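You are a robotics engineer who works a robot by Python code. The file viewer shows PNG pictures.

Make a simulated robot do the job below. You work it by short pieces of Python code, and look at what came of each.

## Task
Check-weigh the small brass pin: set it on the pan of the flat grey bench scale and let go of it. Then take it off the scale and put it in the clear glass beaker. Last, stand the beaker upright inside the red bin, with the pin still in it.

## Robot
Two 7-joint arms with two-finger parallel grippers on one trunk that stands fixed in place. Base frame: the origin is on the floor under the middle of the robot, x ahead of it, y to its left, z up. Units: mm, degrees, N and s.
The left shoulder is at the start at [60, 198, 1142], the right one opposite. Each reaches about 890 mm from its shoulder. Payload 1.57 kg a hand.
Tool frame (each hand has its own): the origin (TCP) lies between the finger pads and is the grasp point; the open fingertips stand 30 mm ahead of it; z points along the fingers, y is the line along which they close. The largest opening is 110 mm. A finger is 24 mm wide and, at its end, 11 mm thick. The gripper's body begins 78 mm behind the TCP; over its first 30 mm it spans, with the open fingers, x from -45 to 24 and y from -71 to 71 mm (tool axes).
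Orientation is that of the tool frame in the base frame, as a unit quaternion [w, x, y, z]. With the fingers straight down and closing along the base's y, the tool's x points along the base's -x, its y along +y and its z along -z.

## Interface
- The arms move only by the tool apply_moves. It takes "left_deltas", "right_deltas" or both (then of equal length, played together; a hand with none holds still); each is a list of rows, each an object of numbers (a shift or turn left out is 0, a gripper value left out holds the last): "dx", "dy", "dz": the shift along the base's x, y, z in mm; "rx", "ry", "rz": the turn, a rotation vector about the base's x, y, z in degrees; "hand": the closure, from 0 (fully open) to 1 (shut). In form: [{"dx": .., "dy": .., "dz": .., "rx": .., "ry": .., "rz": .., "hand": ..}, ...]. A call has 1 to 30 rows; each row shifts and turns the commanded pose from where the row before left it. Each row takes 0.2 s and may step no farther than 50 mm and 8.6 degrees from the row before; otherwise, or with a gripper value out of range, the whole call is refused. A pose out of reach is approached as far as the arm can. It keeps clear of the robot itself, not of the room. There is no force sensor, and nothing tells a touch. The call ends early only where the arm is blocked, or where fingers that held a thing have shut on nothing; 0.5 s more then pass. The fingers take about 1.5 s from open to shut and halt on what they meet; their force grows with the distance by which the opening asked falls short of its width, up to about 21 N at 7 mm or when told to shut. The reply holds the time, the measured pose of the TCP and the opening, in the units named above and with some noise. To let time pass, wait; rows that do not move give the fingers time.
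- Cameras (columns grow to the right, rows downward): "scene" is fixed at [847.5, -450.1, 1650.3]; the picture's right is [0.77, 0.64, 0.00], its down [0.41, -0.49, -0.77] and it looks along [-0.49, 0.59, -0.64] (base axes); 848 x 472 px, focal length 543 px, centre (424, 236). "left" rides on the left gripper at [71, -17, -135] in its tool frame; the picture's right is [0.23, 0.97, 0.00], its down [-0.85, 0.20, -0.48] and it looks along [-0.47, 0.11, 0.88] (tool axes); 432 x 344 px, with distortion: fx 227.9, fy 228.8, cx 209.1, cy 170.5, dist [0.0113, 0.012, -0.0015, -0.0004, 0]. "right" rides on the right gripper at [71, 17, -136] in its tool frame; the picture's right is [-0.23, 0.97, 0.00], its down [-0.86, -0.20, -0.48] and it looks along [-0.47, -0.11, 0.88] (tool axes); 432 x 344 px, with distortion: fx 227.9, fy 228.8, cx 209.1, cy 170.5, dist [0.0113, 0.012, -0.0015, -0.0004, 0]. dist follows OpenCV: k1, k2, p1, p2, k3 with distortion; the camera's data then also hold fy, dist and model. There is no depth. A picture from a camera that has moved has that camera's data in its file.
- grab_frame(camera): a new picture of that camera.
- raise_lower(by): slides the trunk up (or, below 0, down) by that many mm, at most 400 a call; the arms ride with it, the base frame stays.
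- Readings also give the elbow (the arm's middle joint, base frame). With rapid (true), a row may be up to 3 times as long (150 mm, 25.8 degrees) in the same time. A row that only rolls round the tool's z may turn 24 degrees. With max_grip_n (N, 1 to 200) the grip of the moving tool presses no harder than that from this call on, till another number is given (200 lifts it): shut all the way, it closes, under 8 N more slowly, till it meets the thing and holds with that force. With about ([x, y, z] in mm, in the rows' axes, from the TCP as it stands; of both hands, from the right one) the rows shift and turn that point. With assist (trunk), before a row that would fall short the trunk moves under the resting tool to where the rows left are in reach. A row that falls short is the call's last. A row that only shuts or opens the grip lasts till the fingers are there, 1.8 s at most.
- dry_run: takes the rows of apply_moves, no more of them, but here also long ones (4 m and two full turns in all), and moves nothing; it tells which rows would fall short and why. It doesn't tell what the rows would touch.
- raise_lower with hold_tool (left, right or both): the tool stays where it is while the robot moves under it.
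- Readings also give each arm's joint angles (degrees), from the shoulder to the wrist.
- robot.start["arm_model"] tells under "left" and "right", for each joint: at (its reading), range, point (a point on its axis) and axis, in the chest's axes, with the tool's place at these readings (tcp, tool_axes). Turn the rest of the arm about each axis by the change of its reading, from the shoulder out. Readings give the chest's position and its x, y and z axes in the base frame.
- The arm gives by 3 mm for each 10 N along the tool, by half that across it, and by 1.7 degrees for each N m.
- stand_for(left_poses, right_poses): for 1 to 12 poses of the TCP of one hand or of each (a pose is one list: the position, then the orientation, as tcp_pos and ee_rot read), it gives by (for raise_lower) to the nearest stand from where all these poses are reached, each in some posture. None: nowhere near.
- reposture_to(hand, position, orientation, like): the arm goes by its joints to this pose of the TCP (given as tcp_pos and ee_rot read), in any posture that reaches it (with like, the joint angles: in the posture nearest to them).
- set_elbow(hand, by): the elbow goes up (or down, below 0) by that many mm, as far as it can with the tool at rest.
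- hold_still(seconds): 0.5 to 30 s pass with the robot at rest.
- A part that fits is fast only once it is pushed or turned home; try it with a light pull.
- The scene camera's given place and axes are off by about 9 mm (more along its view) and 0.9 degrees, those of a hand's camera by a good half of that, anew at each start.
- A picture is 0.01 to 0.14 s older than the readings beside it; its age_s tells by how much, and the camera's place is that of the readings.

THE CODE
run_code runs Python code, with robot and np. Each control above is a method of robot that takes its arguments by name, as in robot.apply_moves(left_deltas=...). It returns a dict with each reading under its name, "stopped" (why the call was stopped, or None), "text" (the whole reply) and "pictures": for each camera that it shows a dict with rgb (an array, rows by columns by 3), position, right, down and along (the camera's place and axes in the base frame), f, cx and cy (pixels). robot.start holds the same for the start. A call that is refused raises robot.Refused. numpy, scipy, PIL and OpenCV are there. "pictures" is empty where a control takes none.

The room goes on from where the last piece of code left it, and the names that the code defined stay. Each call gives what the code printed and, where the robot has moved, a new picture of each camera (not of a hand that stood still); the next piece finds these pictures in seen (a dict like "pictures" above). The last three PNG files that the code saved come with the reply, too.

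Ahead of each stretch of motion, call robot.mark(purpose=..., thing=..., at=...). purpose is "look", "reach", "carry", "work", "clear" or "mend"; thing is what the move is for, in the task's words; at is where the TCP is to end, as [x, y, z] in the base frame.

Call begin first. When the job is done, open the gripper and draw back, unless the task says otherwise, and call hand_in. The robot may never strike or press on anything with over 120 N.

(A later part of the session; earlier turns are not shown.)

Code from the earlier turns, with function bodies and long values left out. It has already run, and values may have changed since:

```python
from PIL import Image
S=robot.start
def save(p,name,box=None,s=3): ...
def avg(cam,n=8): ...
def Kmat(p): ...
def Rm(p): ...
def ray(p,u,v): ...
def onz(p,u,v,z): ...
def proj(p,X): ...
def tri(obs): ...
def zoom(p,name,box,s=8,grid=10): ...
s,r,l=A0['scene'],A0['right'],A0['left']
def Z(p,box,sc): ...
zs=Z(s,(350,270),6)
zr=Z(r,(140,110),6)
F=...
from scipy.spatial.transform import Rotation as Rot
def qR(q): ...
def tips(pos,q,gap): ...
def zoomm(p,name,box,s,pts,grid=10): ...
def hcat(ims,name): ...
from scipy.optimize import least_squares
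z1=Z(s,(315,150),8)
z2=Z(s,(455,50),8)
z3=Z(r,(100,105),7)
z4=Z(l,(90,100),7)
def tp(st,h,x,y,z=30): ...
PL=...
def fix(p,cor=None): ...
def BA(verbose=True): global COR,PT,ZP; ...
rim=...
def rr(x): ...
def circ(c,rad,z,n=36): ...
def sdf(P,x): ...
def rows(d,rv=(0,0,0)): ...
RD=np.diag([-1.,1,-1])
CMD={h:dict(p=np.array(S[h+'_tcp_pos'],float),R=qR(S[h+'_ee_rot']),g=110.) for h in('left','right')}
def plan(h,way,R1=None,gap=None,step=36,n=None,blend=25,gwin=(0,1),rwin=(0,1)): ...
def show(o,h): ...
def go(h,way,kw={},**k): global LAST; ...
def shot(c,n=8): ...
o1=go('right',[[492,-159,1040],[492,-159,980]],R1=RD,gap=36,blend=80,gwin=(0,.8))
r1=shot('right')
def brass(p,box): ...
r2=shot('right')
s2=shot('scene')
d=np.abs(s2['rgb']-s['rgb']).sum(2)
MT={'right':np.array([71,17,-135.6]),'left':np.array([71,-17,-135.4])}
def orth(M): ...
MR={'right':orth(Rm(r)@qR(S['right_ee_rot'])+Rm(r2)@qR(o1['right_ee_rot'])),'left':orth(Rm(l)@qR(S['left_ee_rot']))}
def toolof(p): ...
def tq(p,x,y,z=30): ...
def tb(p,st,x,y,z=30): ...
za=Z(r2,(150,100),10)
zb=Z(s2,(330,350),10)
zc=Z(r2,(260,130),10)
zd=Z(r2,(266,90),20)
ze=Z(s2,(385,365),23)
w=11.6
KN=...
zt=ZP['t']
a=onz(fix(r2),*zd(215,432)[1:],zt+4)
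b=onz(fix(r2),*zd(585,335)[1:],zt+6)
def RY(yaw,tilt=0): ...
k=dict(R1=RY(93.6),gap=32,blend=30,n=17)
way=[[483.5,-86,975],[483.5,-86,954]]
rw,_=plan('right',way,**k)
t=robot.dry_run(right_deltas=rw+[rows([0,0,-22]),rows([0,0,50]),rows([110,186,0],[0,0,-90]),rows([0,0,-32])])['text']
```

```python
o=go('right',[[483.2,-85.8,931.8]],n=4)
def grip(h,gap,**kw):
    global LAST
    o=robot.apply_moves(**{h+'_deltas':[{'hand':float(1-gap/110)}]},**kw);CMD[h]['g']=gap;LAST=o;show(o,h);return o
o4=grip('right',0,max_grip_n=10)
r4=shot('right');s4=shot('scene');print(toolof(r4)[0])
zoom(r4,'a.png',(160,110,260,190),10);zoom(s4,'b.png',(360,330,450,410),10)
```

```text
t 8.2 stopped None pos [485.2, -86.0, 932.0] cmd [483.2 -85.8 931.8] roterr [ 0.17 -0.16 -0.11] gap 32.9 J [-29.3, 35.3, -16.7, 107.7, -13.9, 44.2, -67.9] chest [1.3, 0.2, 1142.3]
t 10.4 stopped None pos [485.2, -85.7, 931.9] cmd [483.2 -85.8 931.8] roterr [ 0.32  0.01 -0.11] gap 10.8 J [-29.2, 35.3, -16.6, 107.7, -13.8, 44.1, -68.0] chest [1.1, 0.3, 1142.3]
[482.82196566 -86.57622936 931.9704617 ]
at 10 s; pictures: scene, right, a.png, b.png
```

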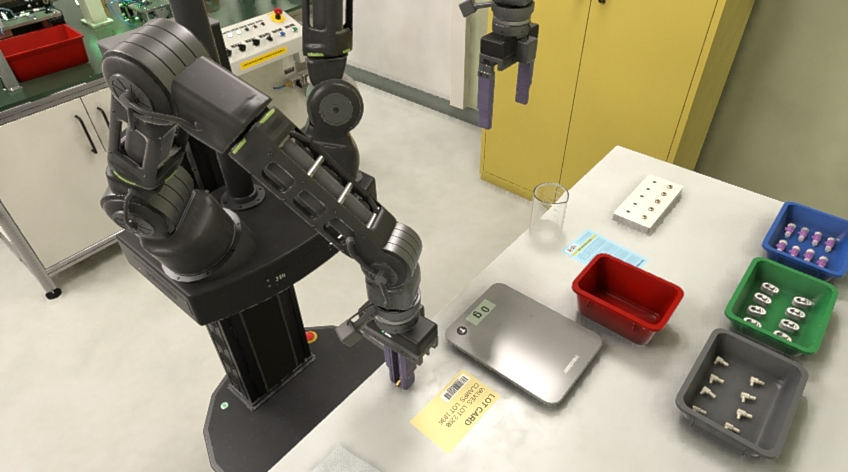

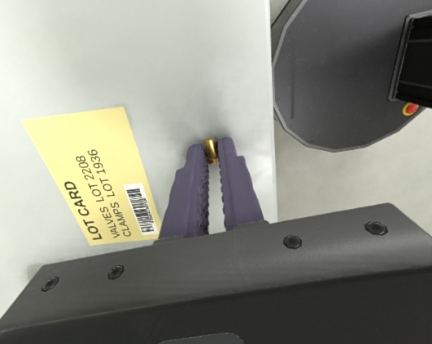

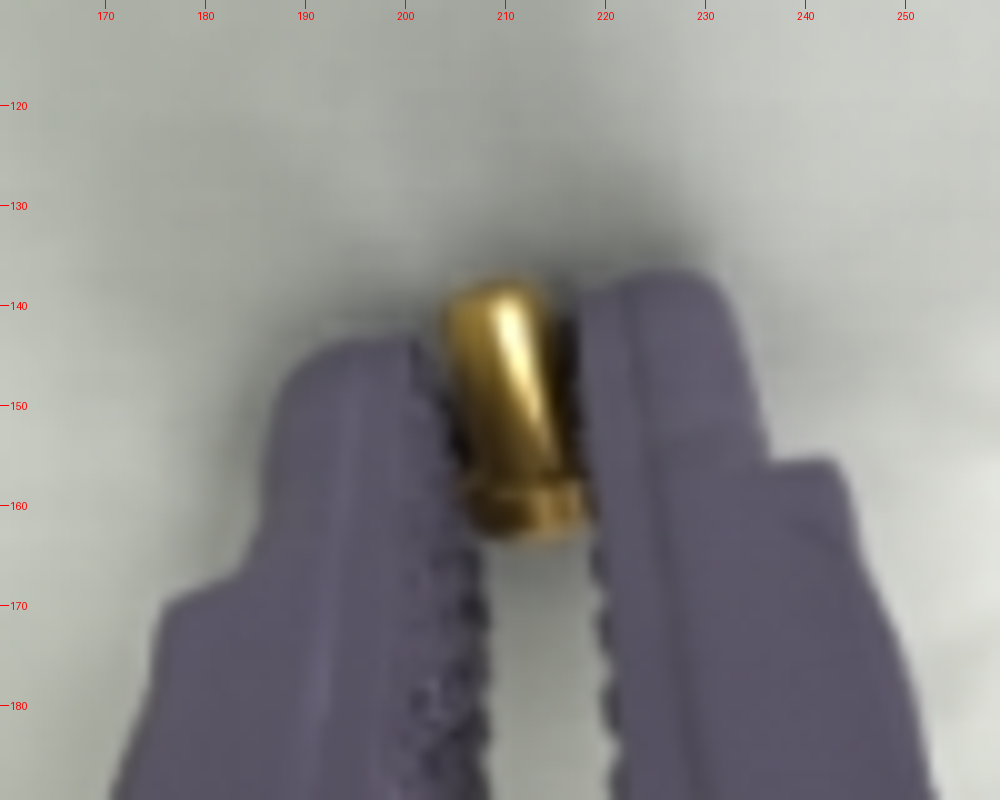

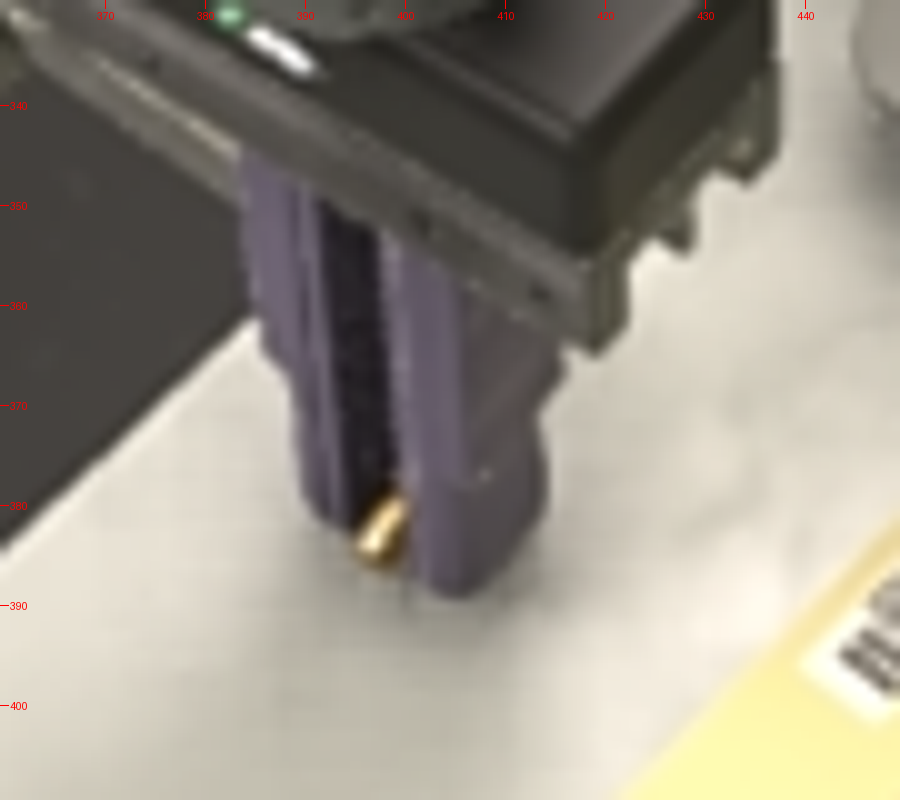

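```python
k=dict(R1=RY(3),blend=35,n=18,rwin=(.04,.97))
way=[[483.2,-85.8,990],[597,100,990],[597,100,958]]
rw,_=plan('right',way,**k)
t=robot.dry_run(right_deltas=rw)['text'];print(t)
if 'every row' in t:
    robot.mark(purpose='carry',thing='small brass pin',at=[597,100,949.5])
    o5=go('right',way,**k)
    r5=shot('right');s5=shot('scene');l5=shot('left');print(toolof(r5)[0])
    zoom(r5,'a.png',(160,110,260,190),8)
    zoomm(fix(r5),'b.png',(60,0,330,200),6,[PT[k] for k in('btn','d1','d2','d3','d4','c1','c2')])
    zoomm(fix(s5),'c.png',(440,270,610,410),6,[tq(r5,x,y) for x in(-w,w) for y in(-5.5,5.5)])
```

```text
every row is in reach
t 14.6 stopped None pos [596.9, 98.6, 958.8] cmd [597. 100. 958.] roterr [-0.23 -0.01 -0.25] gap 10.6 J [-41.1, 71.2, -28.1, 49.2, 9.2, 72.4, 22.6] chest [1.7, 1.7, 1140.2]
[594.75636582  98.70841087 957.65221003]
at 15 s; pictures: scene, right, a.png, b.png, c.png
```

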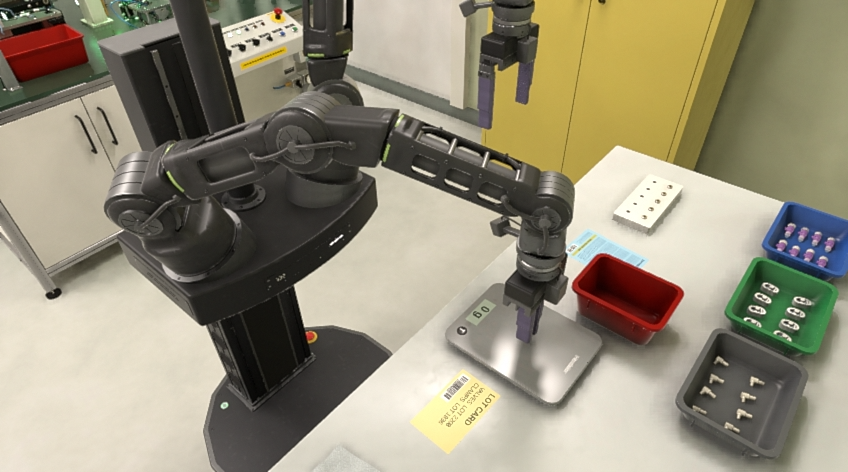

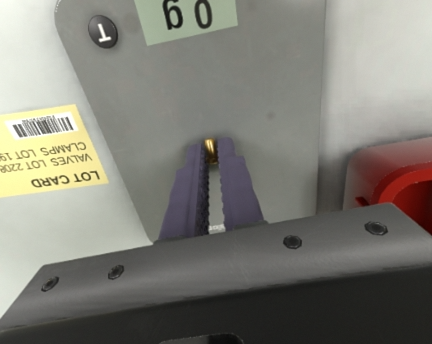

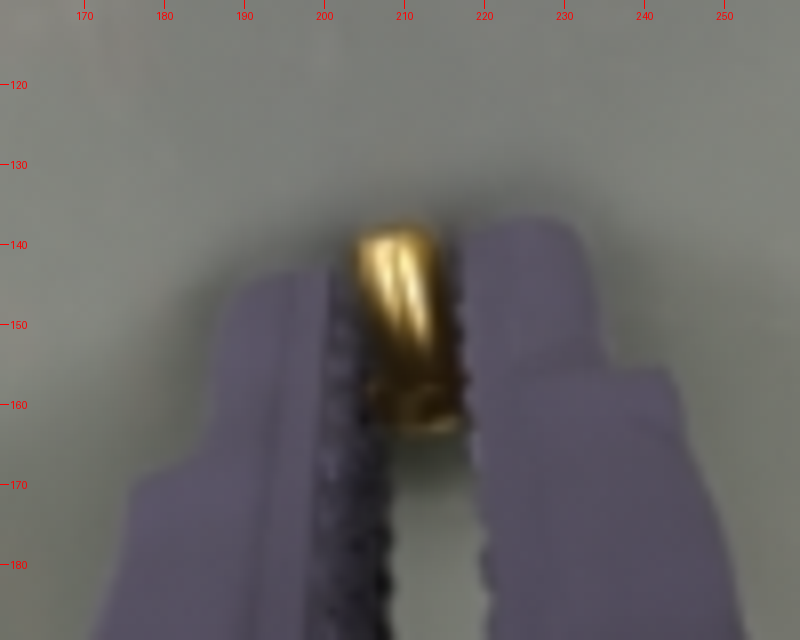

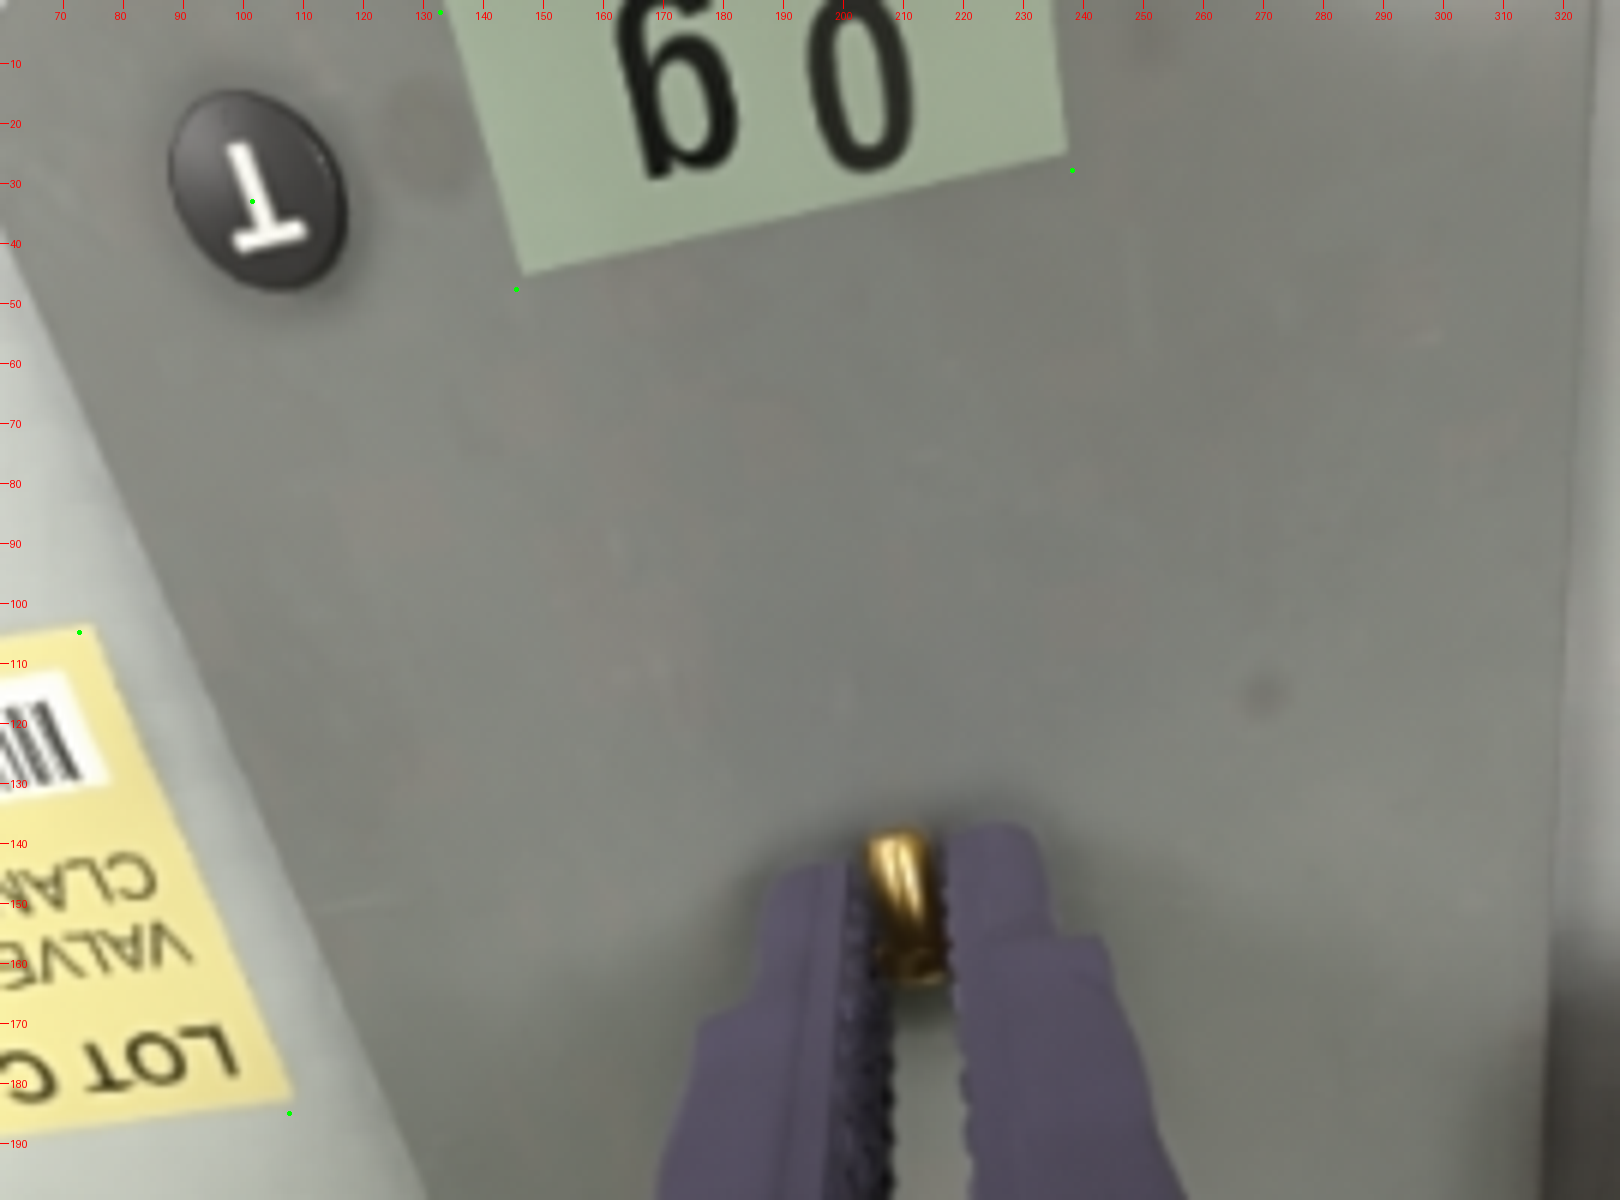

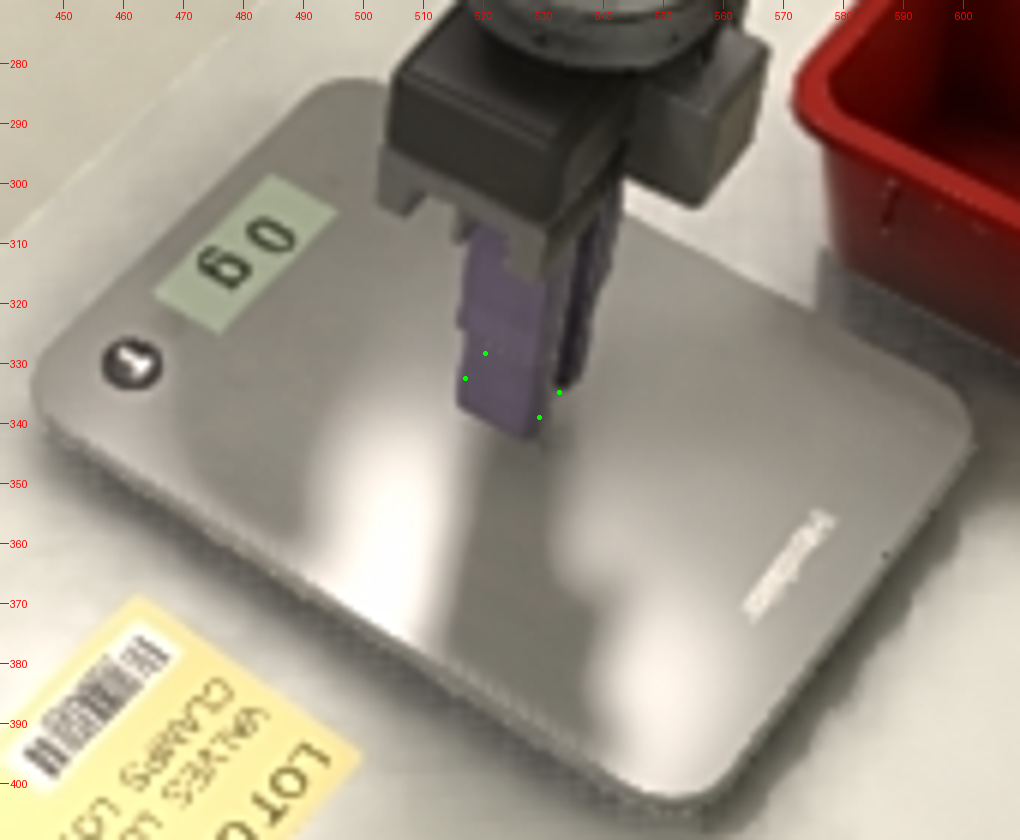

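```python
o6=go('right',[[597,100,948.8]],n=4)
r6=shot('right',4);print(toolof(r6)[0])
zoom(r6,'a.png',(80,0,300,200),5)
```

```text
t 15.5 stopped None pos [596.0, 98.9, 950.0] cmd [597.  100.  948.8] roterr [-0.23 -0.01 -0.14] gap 10.7 J [-41.0, 71.8, -27.9, 49.6, 9.3, 71.5, 22.6] chest [1.4, 1.6, 1140.3]
[595.28796028  98.10842067 950.00491587]
at 16 s; pictures: scene, right, a.png
```

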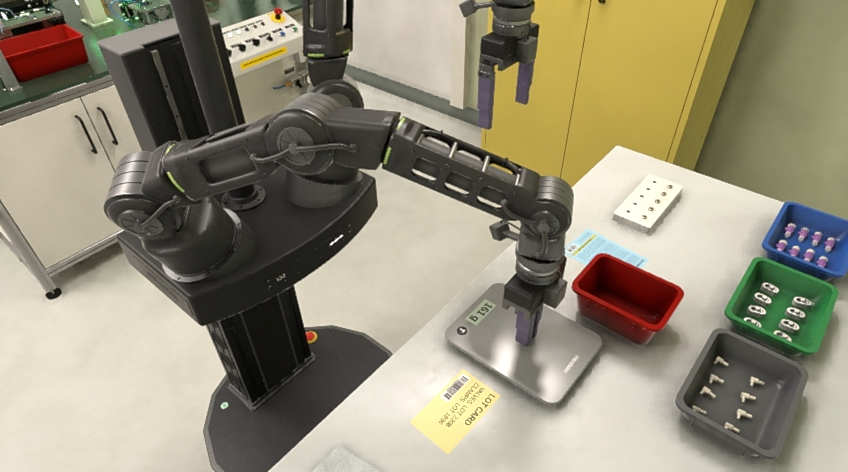

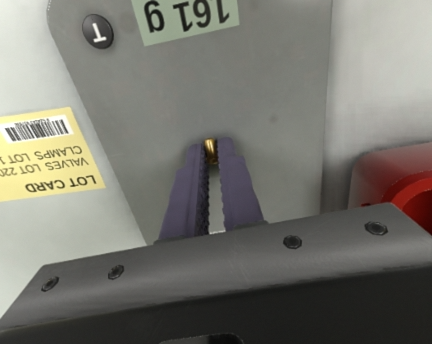

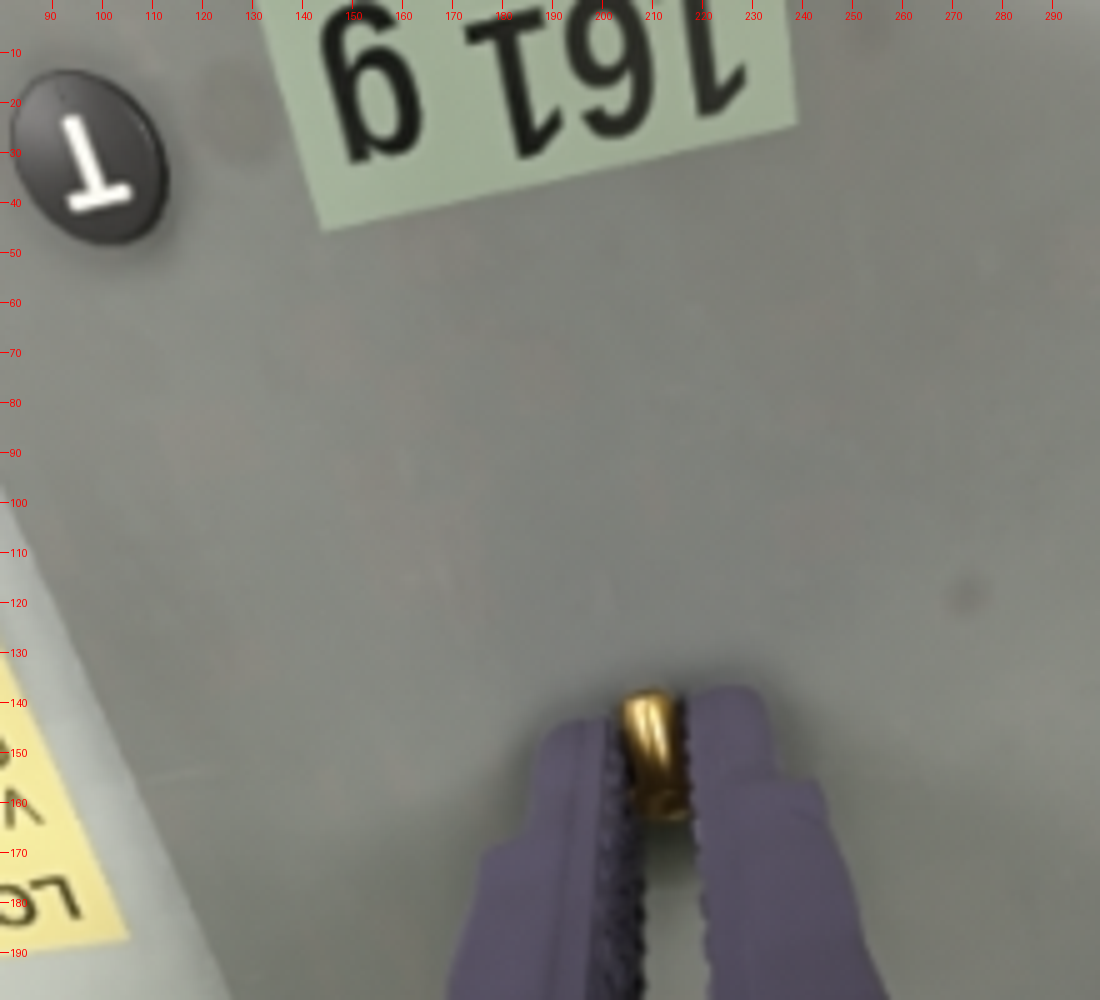

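```python
robot.mark(purpose='clear',thing='small brass pin',at=[450,-170,1060])
o7=grip('right',17)
r7=shot('right',4)
zoom(r7,'a.png',(80,0,300,200),5)
rw,_=plan('right',[[597,100,1010],[450,-170,1060]],gap=60,blend=35)
print(robot.dry_run(right_deltas=rw)['text'])
W=np.array([CMD['left']['p'],CMD['left']['p'],[595,99,1040],[595,99,950],[595,99,1050],[466,387,1050],[466,387,937],[466,387,1040],[466,387,995],[466,387,1085],[680,260,1085],[680,260,998]])
L=[rows(d) for d in np.diff(W,axis=0)];L[7]['ry']=-18
Rr=[rows([-147,-270,110])]+[rows([0,0,0]) for _ in L[1:]]
print(robot.dry_run(left_deltas=L,right_deltas=Rr)['text'])
```

```text
t 16.9 stopped None pos [597.6, 98.8, 950.3] cmd [597.  100.  948.8] roterr [-0.23 -0.01 -0.14] gap 16.7 J [-40.9, 71.9, -27.9, 49.5, 9.2, 71.5, 22.6] chest [1.6, 1.7, 1140.2]
every row is in reach
every row is in reach
at 17 s; pictures: scene, right, a.png
```

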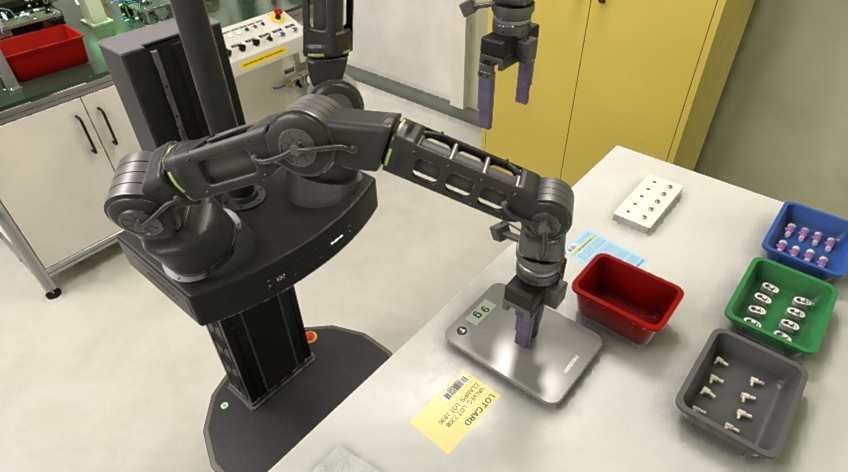

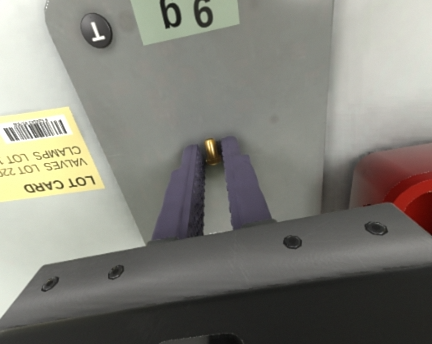

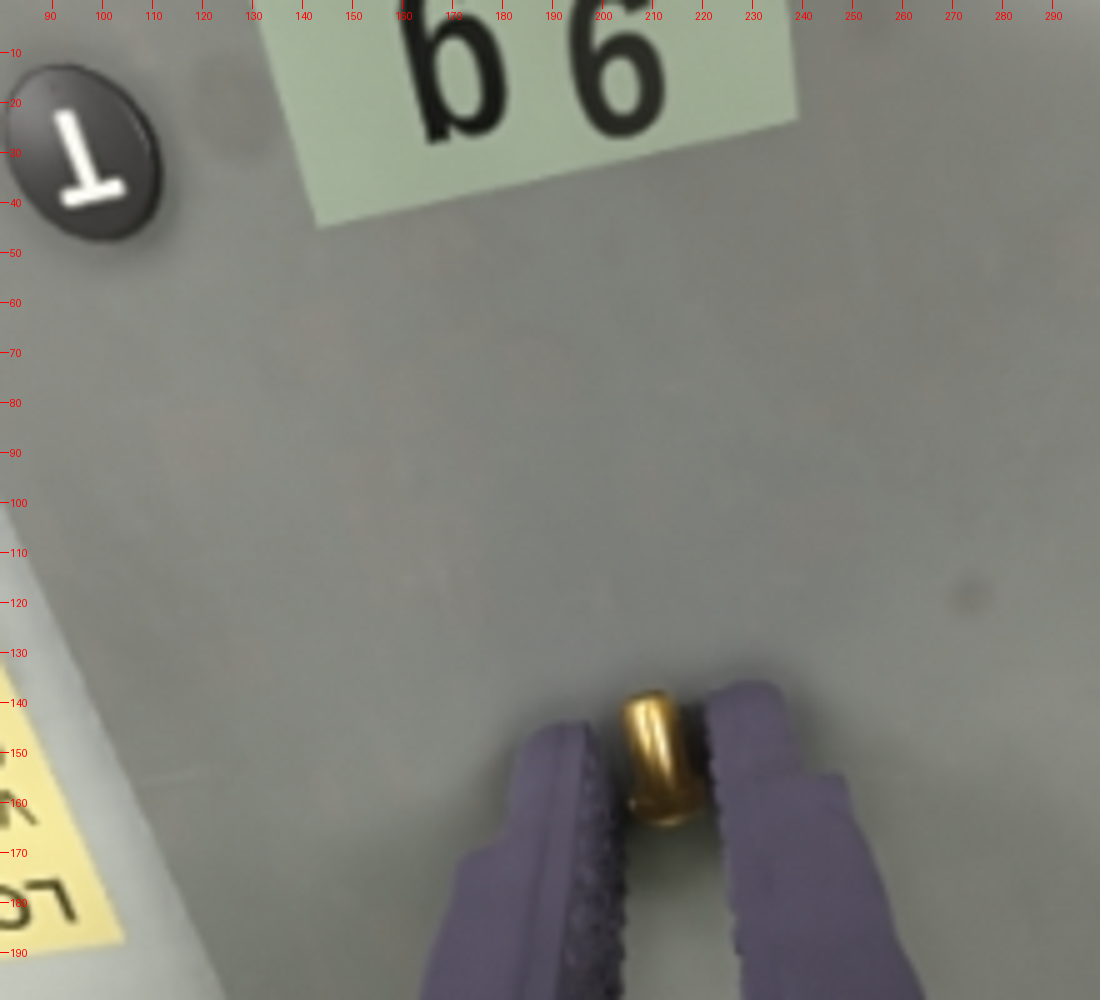

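```python
o8=go('right',[[597,100,1010],[450,-170,1060]],gap=110,blend=35,step=42,gwin=(0,.85))
k=dict(R1=RY(3),gap=32,blend=60,step=42,gwin=(0,.8))
way=[[595.5,99,1030],[595.5,99,975]]
rw,_=plan('left',way,**k)
t=robot.dry_run(left_deltas=rw)['text'];print(t)
s8=shot('scene');l8=shot('left')
print('pin px',brass(s8,(505,320,545,350)),proj(fix(s8),[593,99,923]))
zoom(s8,'c.png',(440,270,610,410),6)
if 'every row' in t:
    robot.mark(purpose='reach',thing='small brass pin',at=[595.5,99,950])
    o9=go('left',way,**k)
    l9=shot('left');s9=shot('scene');print(toolof(l9)[0])
    g=o9['left_finger_gap']/2
    pp=[tq(l9,x,y) for x in(-w,w) for y in(-g,g)]
    zoomm(fix(l9),'a.png',(160,105,260,185),12,pp)
    zoomm(fix(l9),'b.png',(40,0,432,250),4,[PT[k] for k in('btn','d1','d2','d3','d4','c1','c2')],20)
```

```text
t 20.4 stopped None pos [448.6, -170.5, 1060.0] cmd [ 450. -170. 1060.] roterr [-0.11 -0.   -0.02] gap 109.2 J [-50.8, 15.1, -43.8, 111.8, -11.0, 60.4, 10.5] chest [2.0, 0.9, 1140.5]
every row is in reach
pin px [523.6  335.04] [[523.87289652 334.82026087]]
t 24.6 stopped None pos [593.7, 98.0, 975.3] cmd [595.5  99.  975. ] roterr [0.11 0.12 0.21] gap 31.9 J [3.0, 48.0, 24.7, 77.6, -40.7, 69.0, 37.2] chest [2.5, 0.7, 1141.0]
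[593.41984754  98.23664048 974.63668433]
at 25 s; pictures: scene, right, left, c.png, a.png, b.png
```

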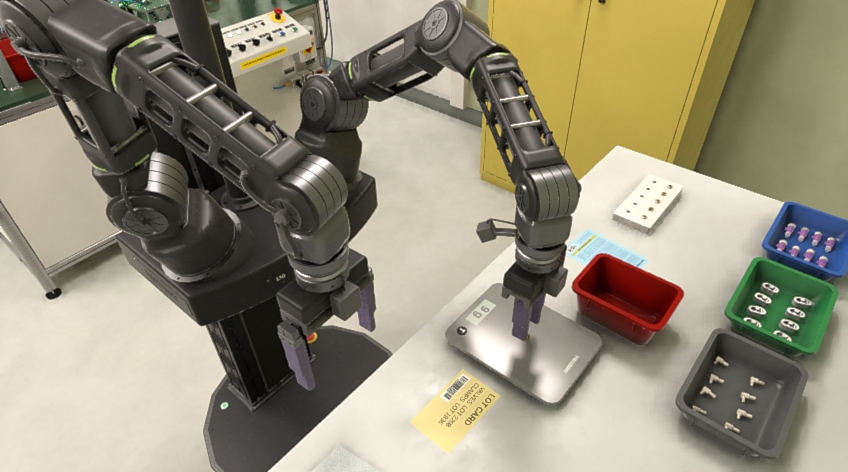

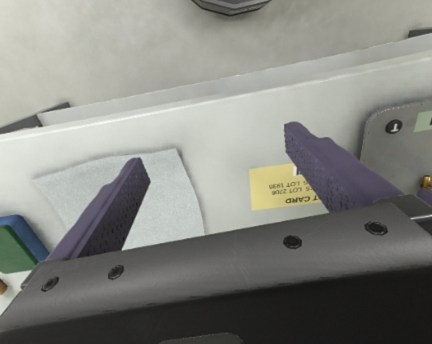

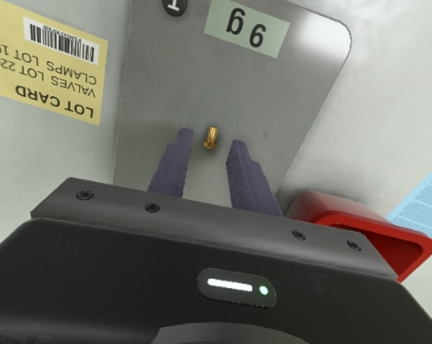

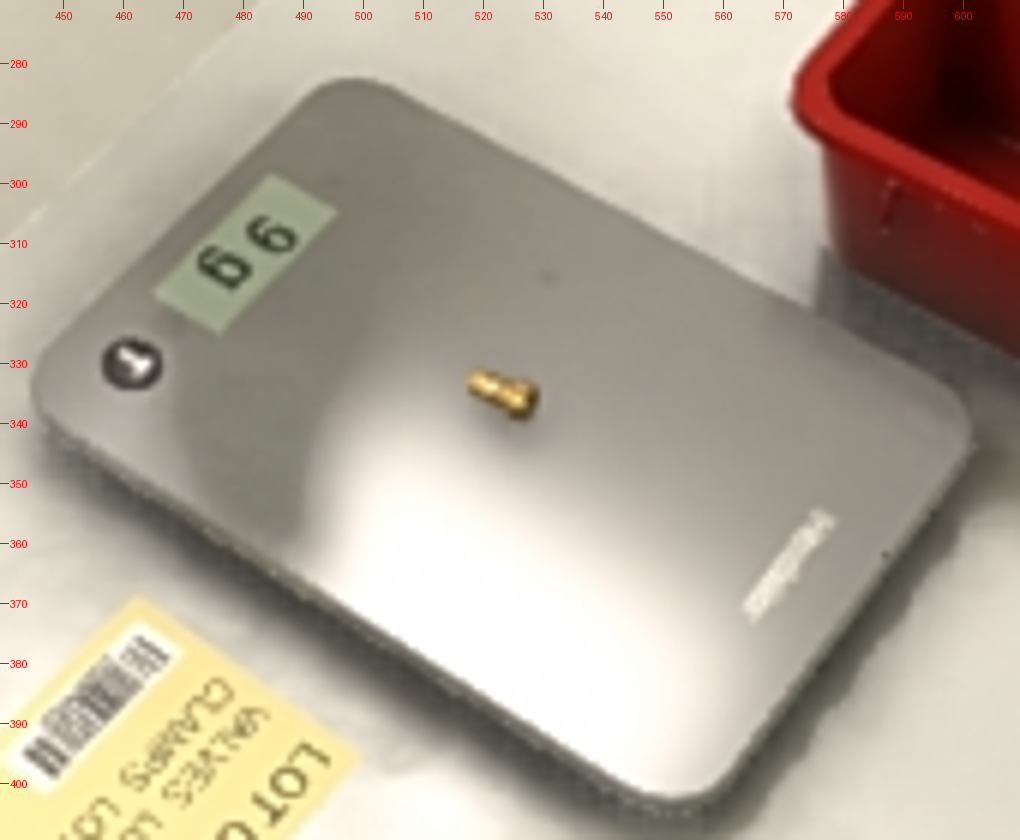

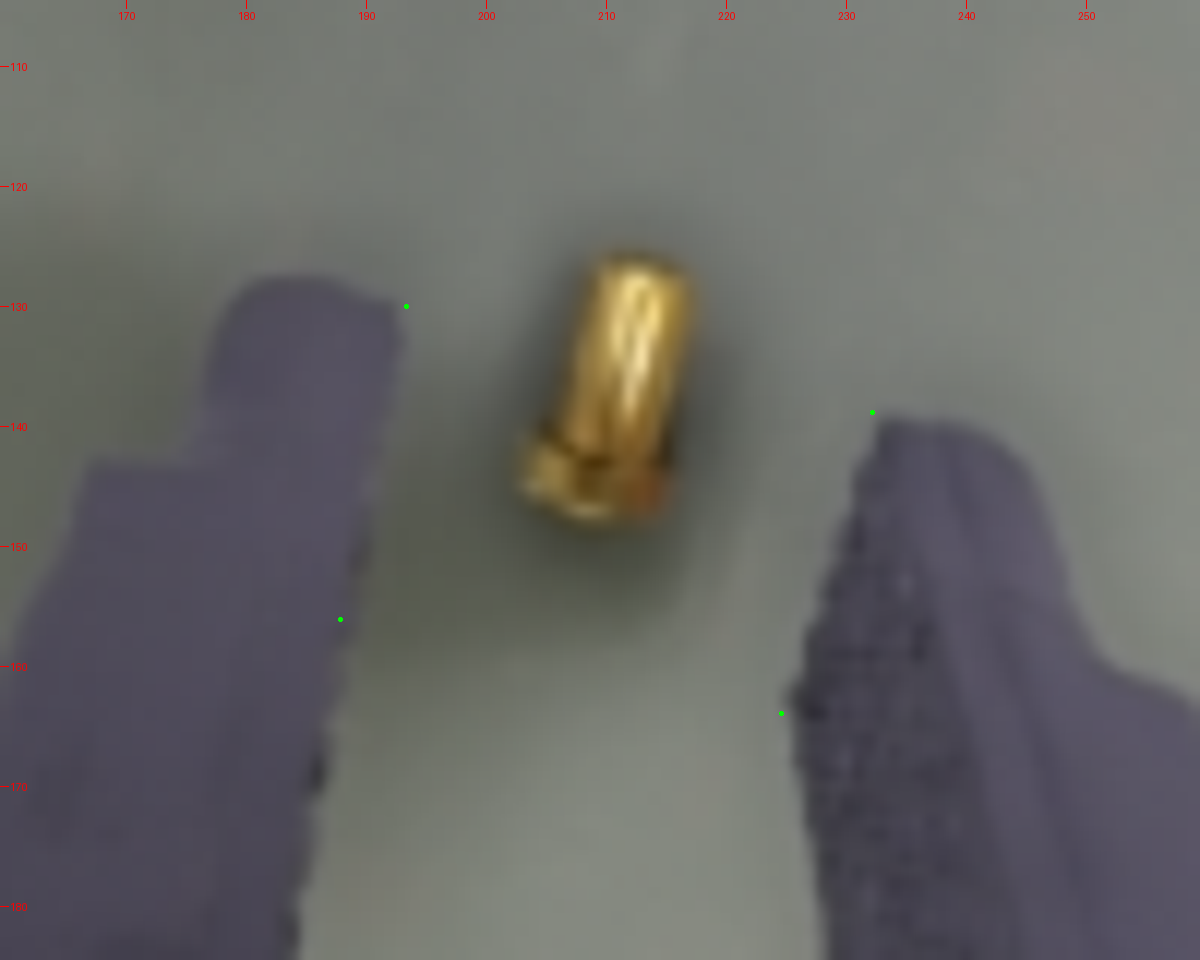

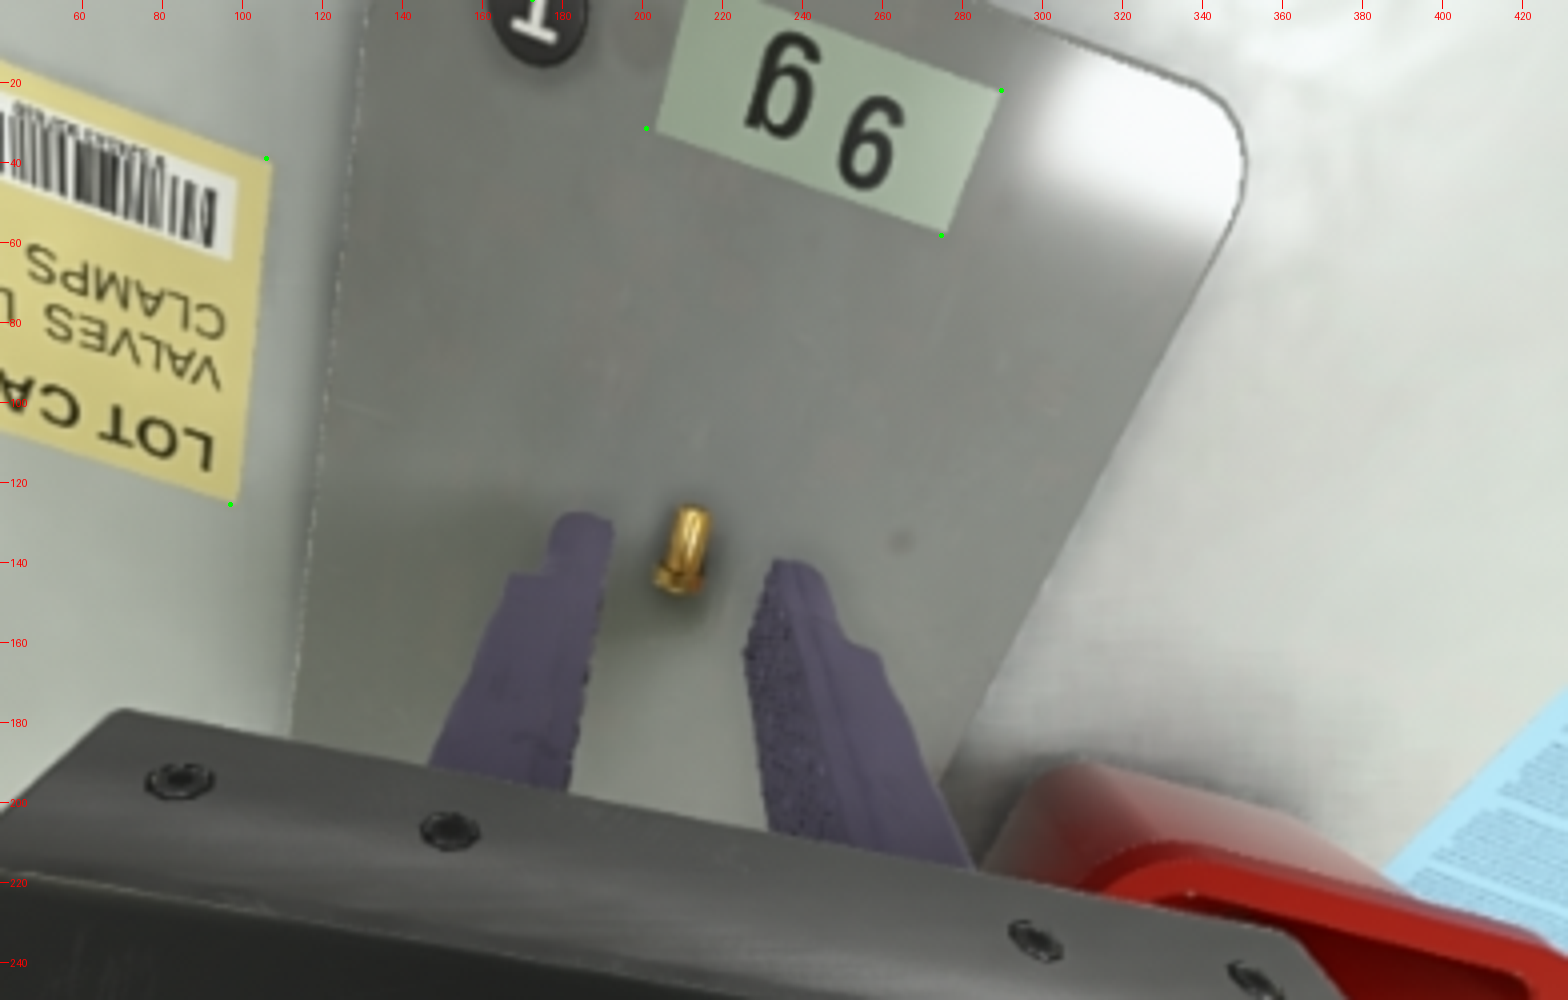

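```python
zf=Z(l9,(160,105),12);zg=Z(l9,(40,0),4);zh=Z(r5,(60,0),6)
F['c1']+= [zg(273,161),zh(92,623)];F['c2']+=[zg(238,503),zh(296,1098)];F['d2']+=[zg(654,132),zh(524,275)];F['d4']+=[zg(946,235),zh(1069,152)];F['d3']+=[zg(1004,91)]
F['w3']+=[zg(239,180),zh(63,670)];F['w4']+=[zg(232,261),zh(112,783)]
KN+=[(zf(400,304),tq(l9,w,-16.3),1),(zf(879,415),tq(l9,w,16.3),1),(zf(785,700),tq(l9,-w,16.3),1.5)]
BA()
a=onz(fix(l9),*zf(642,272)[1:],ZP['s']+4);b=onz(fix(l9),*zf(595,478)[1:],ZP['s']+6);print(a,b,np.degrees(np.arctan2(*(b-a)[1::-1])))
t9,R9=toolof(l9);print('in tool',R9.T@(a-t9),R9.T@(b-t9))
```

```text
cost 27.313857185314163 132
scene [ 3.81  1.29 10.98  1.38  0.77 -0.51] [3.45 2.88 1.93 0.18 0.21 0.13]
right [-3.51 -3.01  5.67  0.1  -0.26 -0.27] [0.46 0.45 0.72 0.09 0.09 0.08]
left [-1.3   4.03 -7.41 -0.27 -0.43  0.21] [0.41 0.62 0.78 0.15 0.08 0.12]
c1 [543.8  -4.5 898.7] [0.4 0.4 0.8] [[-0.0, 0.1], [-0.0, 0.1], [-0.2, 0.5], [0.3, 0.0], [0.2, 0.2], [-0.5, -0.2]]
c2 [619.7  -6.9 898.9] [0.5 0.5 0.8] [[-0.1, -0.3], [0.1, -0.1], [0.2, 0.0], [-0.0, -0.1], [-0.1, 0.4]]
c3 [ 616.  -134.6  899. ] [0.8 0.8 0.8] [[0.1, -0.1], [-0.1, 0.1]]
c4 [ 539.6 -131.8  899.1] [0.8 0.8 0.8] [[-0.0, 0.2], [0.2, -0.2]]
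btn [503.6  45.  916.8] [0.7 0.7 0.9] [[-0.1, 0.3], [0.2, -0.0], [0.0, -0.1]]
d1 [492.   69.8 916.6] [0.7 0.7 0.9] [[-0.1, -0.1], [0.3, 0.3], [-0.2, -0.1]]
d2 [516.1  69.7 916.7] [0.4 0.4 0.8] [[-0.0, -0.1], [0.4, 0.2], [-0.0, -0.0], [-0.2, -0.4], [0.2, 0.2]]
d3 [491.6 130.4 916.7] [0.5 0.5 0.9] [[-0.2, 0.0], [0.0, -0.0], [0.0, 0.1]]
d4 [515.9 129.7 916.8] [0.5 0.5 0.9] [[-0.3, 0.1], [-0.0, -0.3], [-0.3, -0.6], [1.0, 0.3]]
pintop [ 491.7 -158.8  917.1] [0.8 0.8 1.4] [[0.1, -0.0], [-0.1, -0.0]]
tc [435.  796.2 899. ] [1.7 2.2 0.8] [[-0.1, 0.2], [0.1, 0.1]]
b1 [526.2 346.2 899. ] [1.3 1.1 0.8] [[-0.3, 0.2], [0.2, 0.3]]
b2 [534.6 445.  899.1] [1.3 1.2 0.8] [[-0.0, 0.2], [0.1, -0.0]]
h1 [581.6 529.4 916.6] [1.5 1.4 1.5] [[0.1, 0.2], [0.1, -0.2]]
h2 [581.7 564.1 916.6] [1.5 1.5 1.5] [[0.1, -0.0], [-0.0, -0.2]]
h0 [559.3 504.7 916.5] [1.4 1.3 1.5] [[-0.0, -0.3], [-0.1, 0.1]]
logo [679.2 101.8 916.7] [0.9 0.9 0.9] [[0.0, -0.1], [-0.1, 0.1]]
w1 [547.1 -68.5 898.9] [0.6 0.5 0.8] [[0.2, -0.6], [-0.3, 0.5], [-0.1, -0.1]]
w2 [563.3 -69.5 899.1] [0.8 0.6 0.8] [[1.0, -0.1], [0.0, 0.1], [-0.3, -0.4]]
w3 [549.2 -10.9 899. ] [0.4 0.4 0.8] [[-0.6, 0.1], [0.2, -0.1], [0.1, 0.1], [0.1, -0.0], [-0.1, 0.2]]
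w4 [565.1 -11.3 899.4] [0.4 0.4 0.8] [[0.3, 0.4], [0.4, -0.5], [-0.3, -0.2], [0.1, -0.1], [0.0, 0.1]]
pin_tip [483.6 -97.9 902.8] [0.6 0.6 1.4] [[0.1, 0.0], [-0.1, 0.1]]
pin_head [482.3 -82.4 905.1] [0.6 0.7 1.6] [[-0.2, -0.0], [0.3, -0.3]]
{'h': np.float64(916.5339639956336), 's': np.float64(916.7023526044638), 't': np.float64(899.0154566697778)} {'h': np.float64(1.4459015211675328), 's': np.float64(0.802762561362116), 't': np.float64(0.7363871399344096)}
[[-0.3, -0.0], [-0.4, 0.3], [0.5, 0.6], [0.5, -0.8], [0.5, -0.8], [1.2, -1.0], [-0.3, -1.0], [-0.2, -0.7], [-0.5, -0.6], [-0.0, 0.4], [0.5, 0.7], [0.0, 0.2], [-0.2, 0.3], [-0.5, 1.0], [0.1, -0.9], [-1.0, -0.2], [0.0, -2.2], [-0.2, 0.1], [-0.3, 0.4], [0.0, -0.2], [0.3, 0.6], [-0.1, 0.4], [0.1, 1.7]]
[582.71854223  98.40887742 920.7023526 ] [598.59873589  99.53312868 922.7023526 ] 4.049544948219605
in tool [10.52188415  0.6795465  53.96398037] [-5.39115108  0.90530163 51.91873658]
at 25 s; pictures: none, as the robot has not moved
```

```python
o=go('left',[[596.8,100,949.3]],n=4)
o10=grip('left',0,max_grip_n=10)
l10=shot('left');s10=shot('scene');print(toolof(l10)[0])
zoom(l10,'a.png',(140,110,280,230),8)
def rr(x): return [np.linalg.norm(onz(fix(p),u,v,x[2])[:2]-x[:2])-x[3] for p,u,v in rim]
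so=least_squares(rr,[480,390,990,33]);print('beaker rim',so.x);BK=so.x
zoomm(fix(s8),'b.png',(520,175,580,255),10,np.r_[circ(BK,BK[3],BK[2]),circ(BK,33,899.3)])
```

```text
t 25.7 stopped None pos [596.4, 98.6, 950.1] cmd [596.8 100.  949.3] roterr [0.11 0.23 0.21] gap 31.9 J [3.2, 50.3, 23.5, 77.7, -41.5, 66.5, 37.4] chest [2.6, 0.7, 1141.0]
t 28.7 stopped None pos [595.4, 99.1, 949.2] cmd [596.8 100.  949.3] roterr [0.11 0.12 0.21] gap 10.6 J [3.3, 50.1, 23.4, 77.9, -41.4, 66.3, 37.3] chest [2.6, 0.7, 1141.0]
[594.12836827  98.14594569 948.50516693]
beaker rim [465.09783538 386.80704246 993.13638514  34.35235646]
at 29 s; pictures: scene, left, a.png, b.png
```

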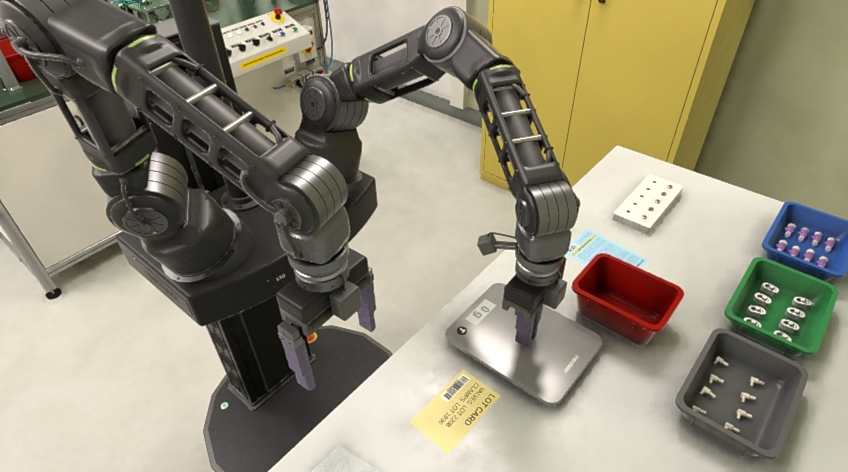

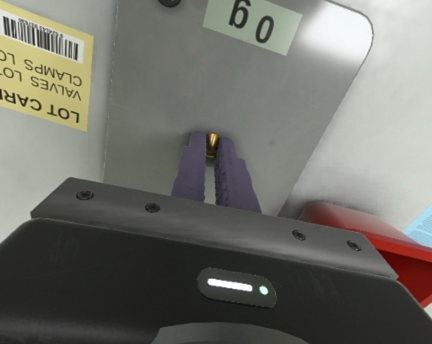

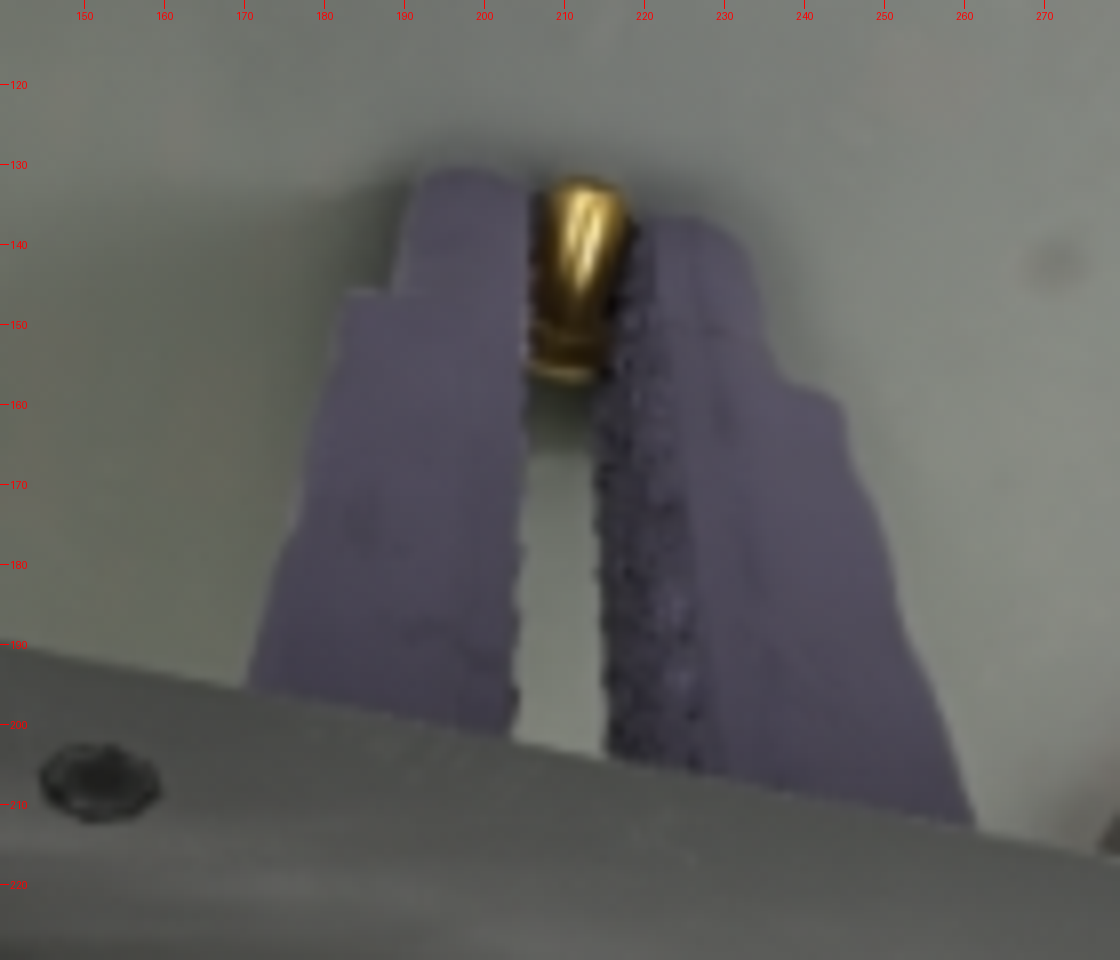

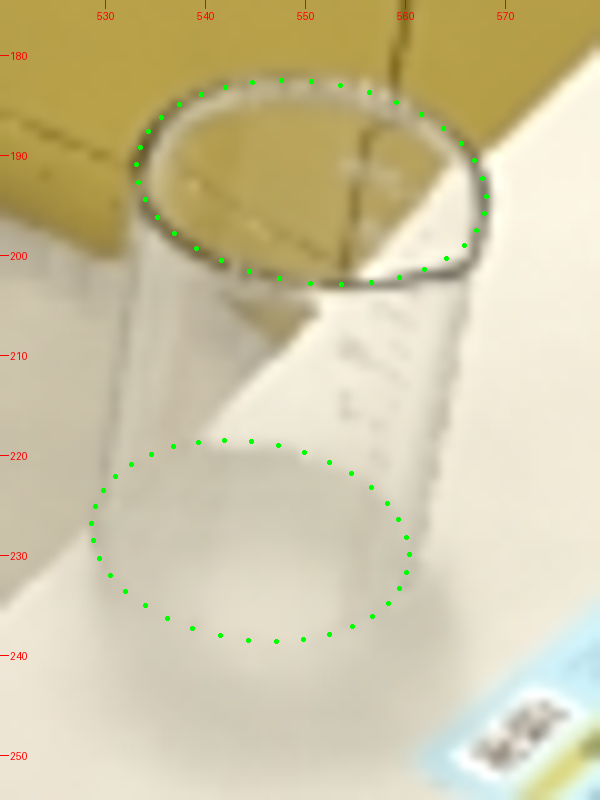

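```python
k=dict(R1=RY(0),blend=40,step=40,rwin=(.1,.9))
way=[[596.8,100,1035],[466.3,387.3,1065],[466.3,387.3,1036]]
rw,_=plan('left',way,**k)
t=robot.dry_run(left_deltas=rw+[rows([0,0,-100])])['text'];print(t)
if 'every row' in t:
    robot.mark(purpose='carry',thing='small brass pin',at=[465,387,937])
    o11=go('left',way,**k)
    l11=shot('left');s11=shot('scene');print(toolof(l11)[0])
    zoomm(fix(l11),'a.png',(150,80,280,210),9,circ(BK,BK[3],BK[2]))
    zoomm(fix(s11),'b.png',(510,120,600,255),8,np.r_[circ(BK,BK[3],BK[2]),[tq(l11,x,y) for x in(-w,w) for y in(-5.5,5.5)]])
```

```text
every row is in reach
t 32.9 stopped None pos [465.1, 386.3, 1037.6] cmd [ 466.3  387.3 1036. ] roterr [-0.11  0.    0.11] gap 10.6 J [35.6, 13.0, 20.6, 100.8, -26.6, 63.8, -4.4] chest [2.1, 0.2, 1142.3]
[ 464.24434852  384.05832085 1037.90230503]
at 33 s; pictures: scene, left, a.png, b.png
```

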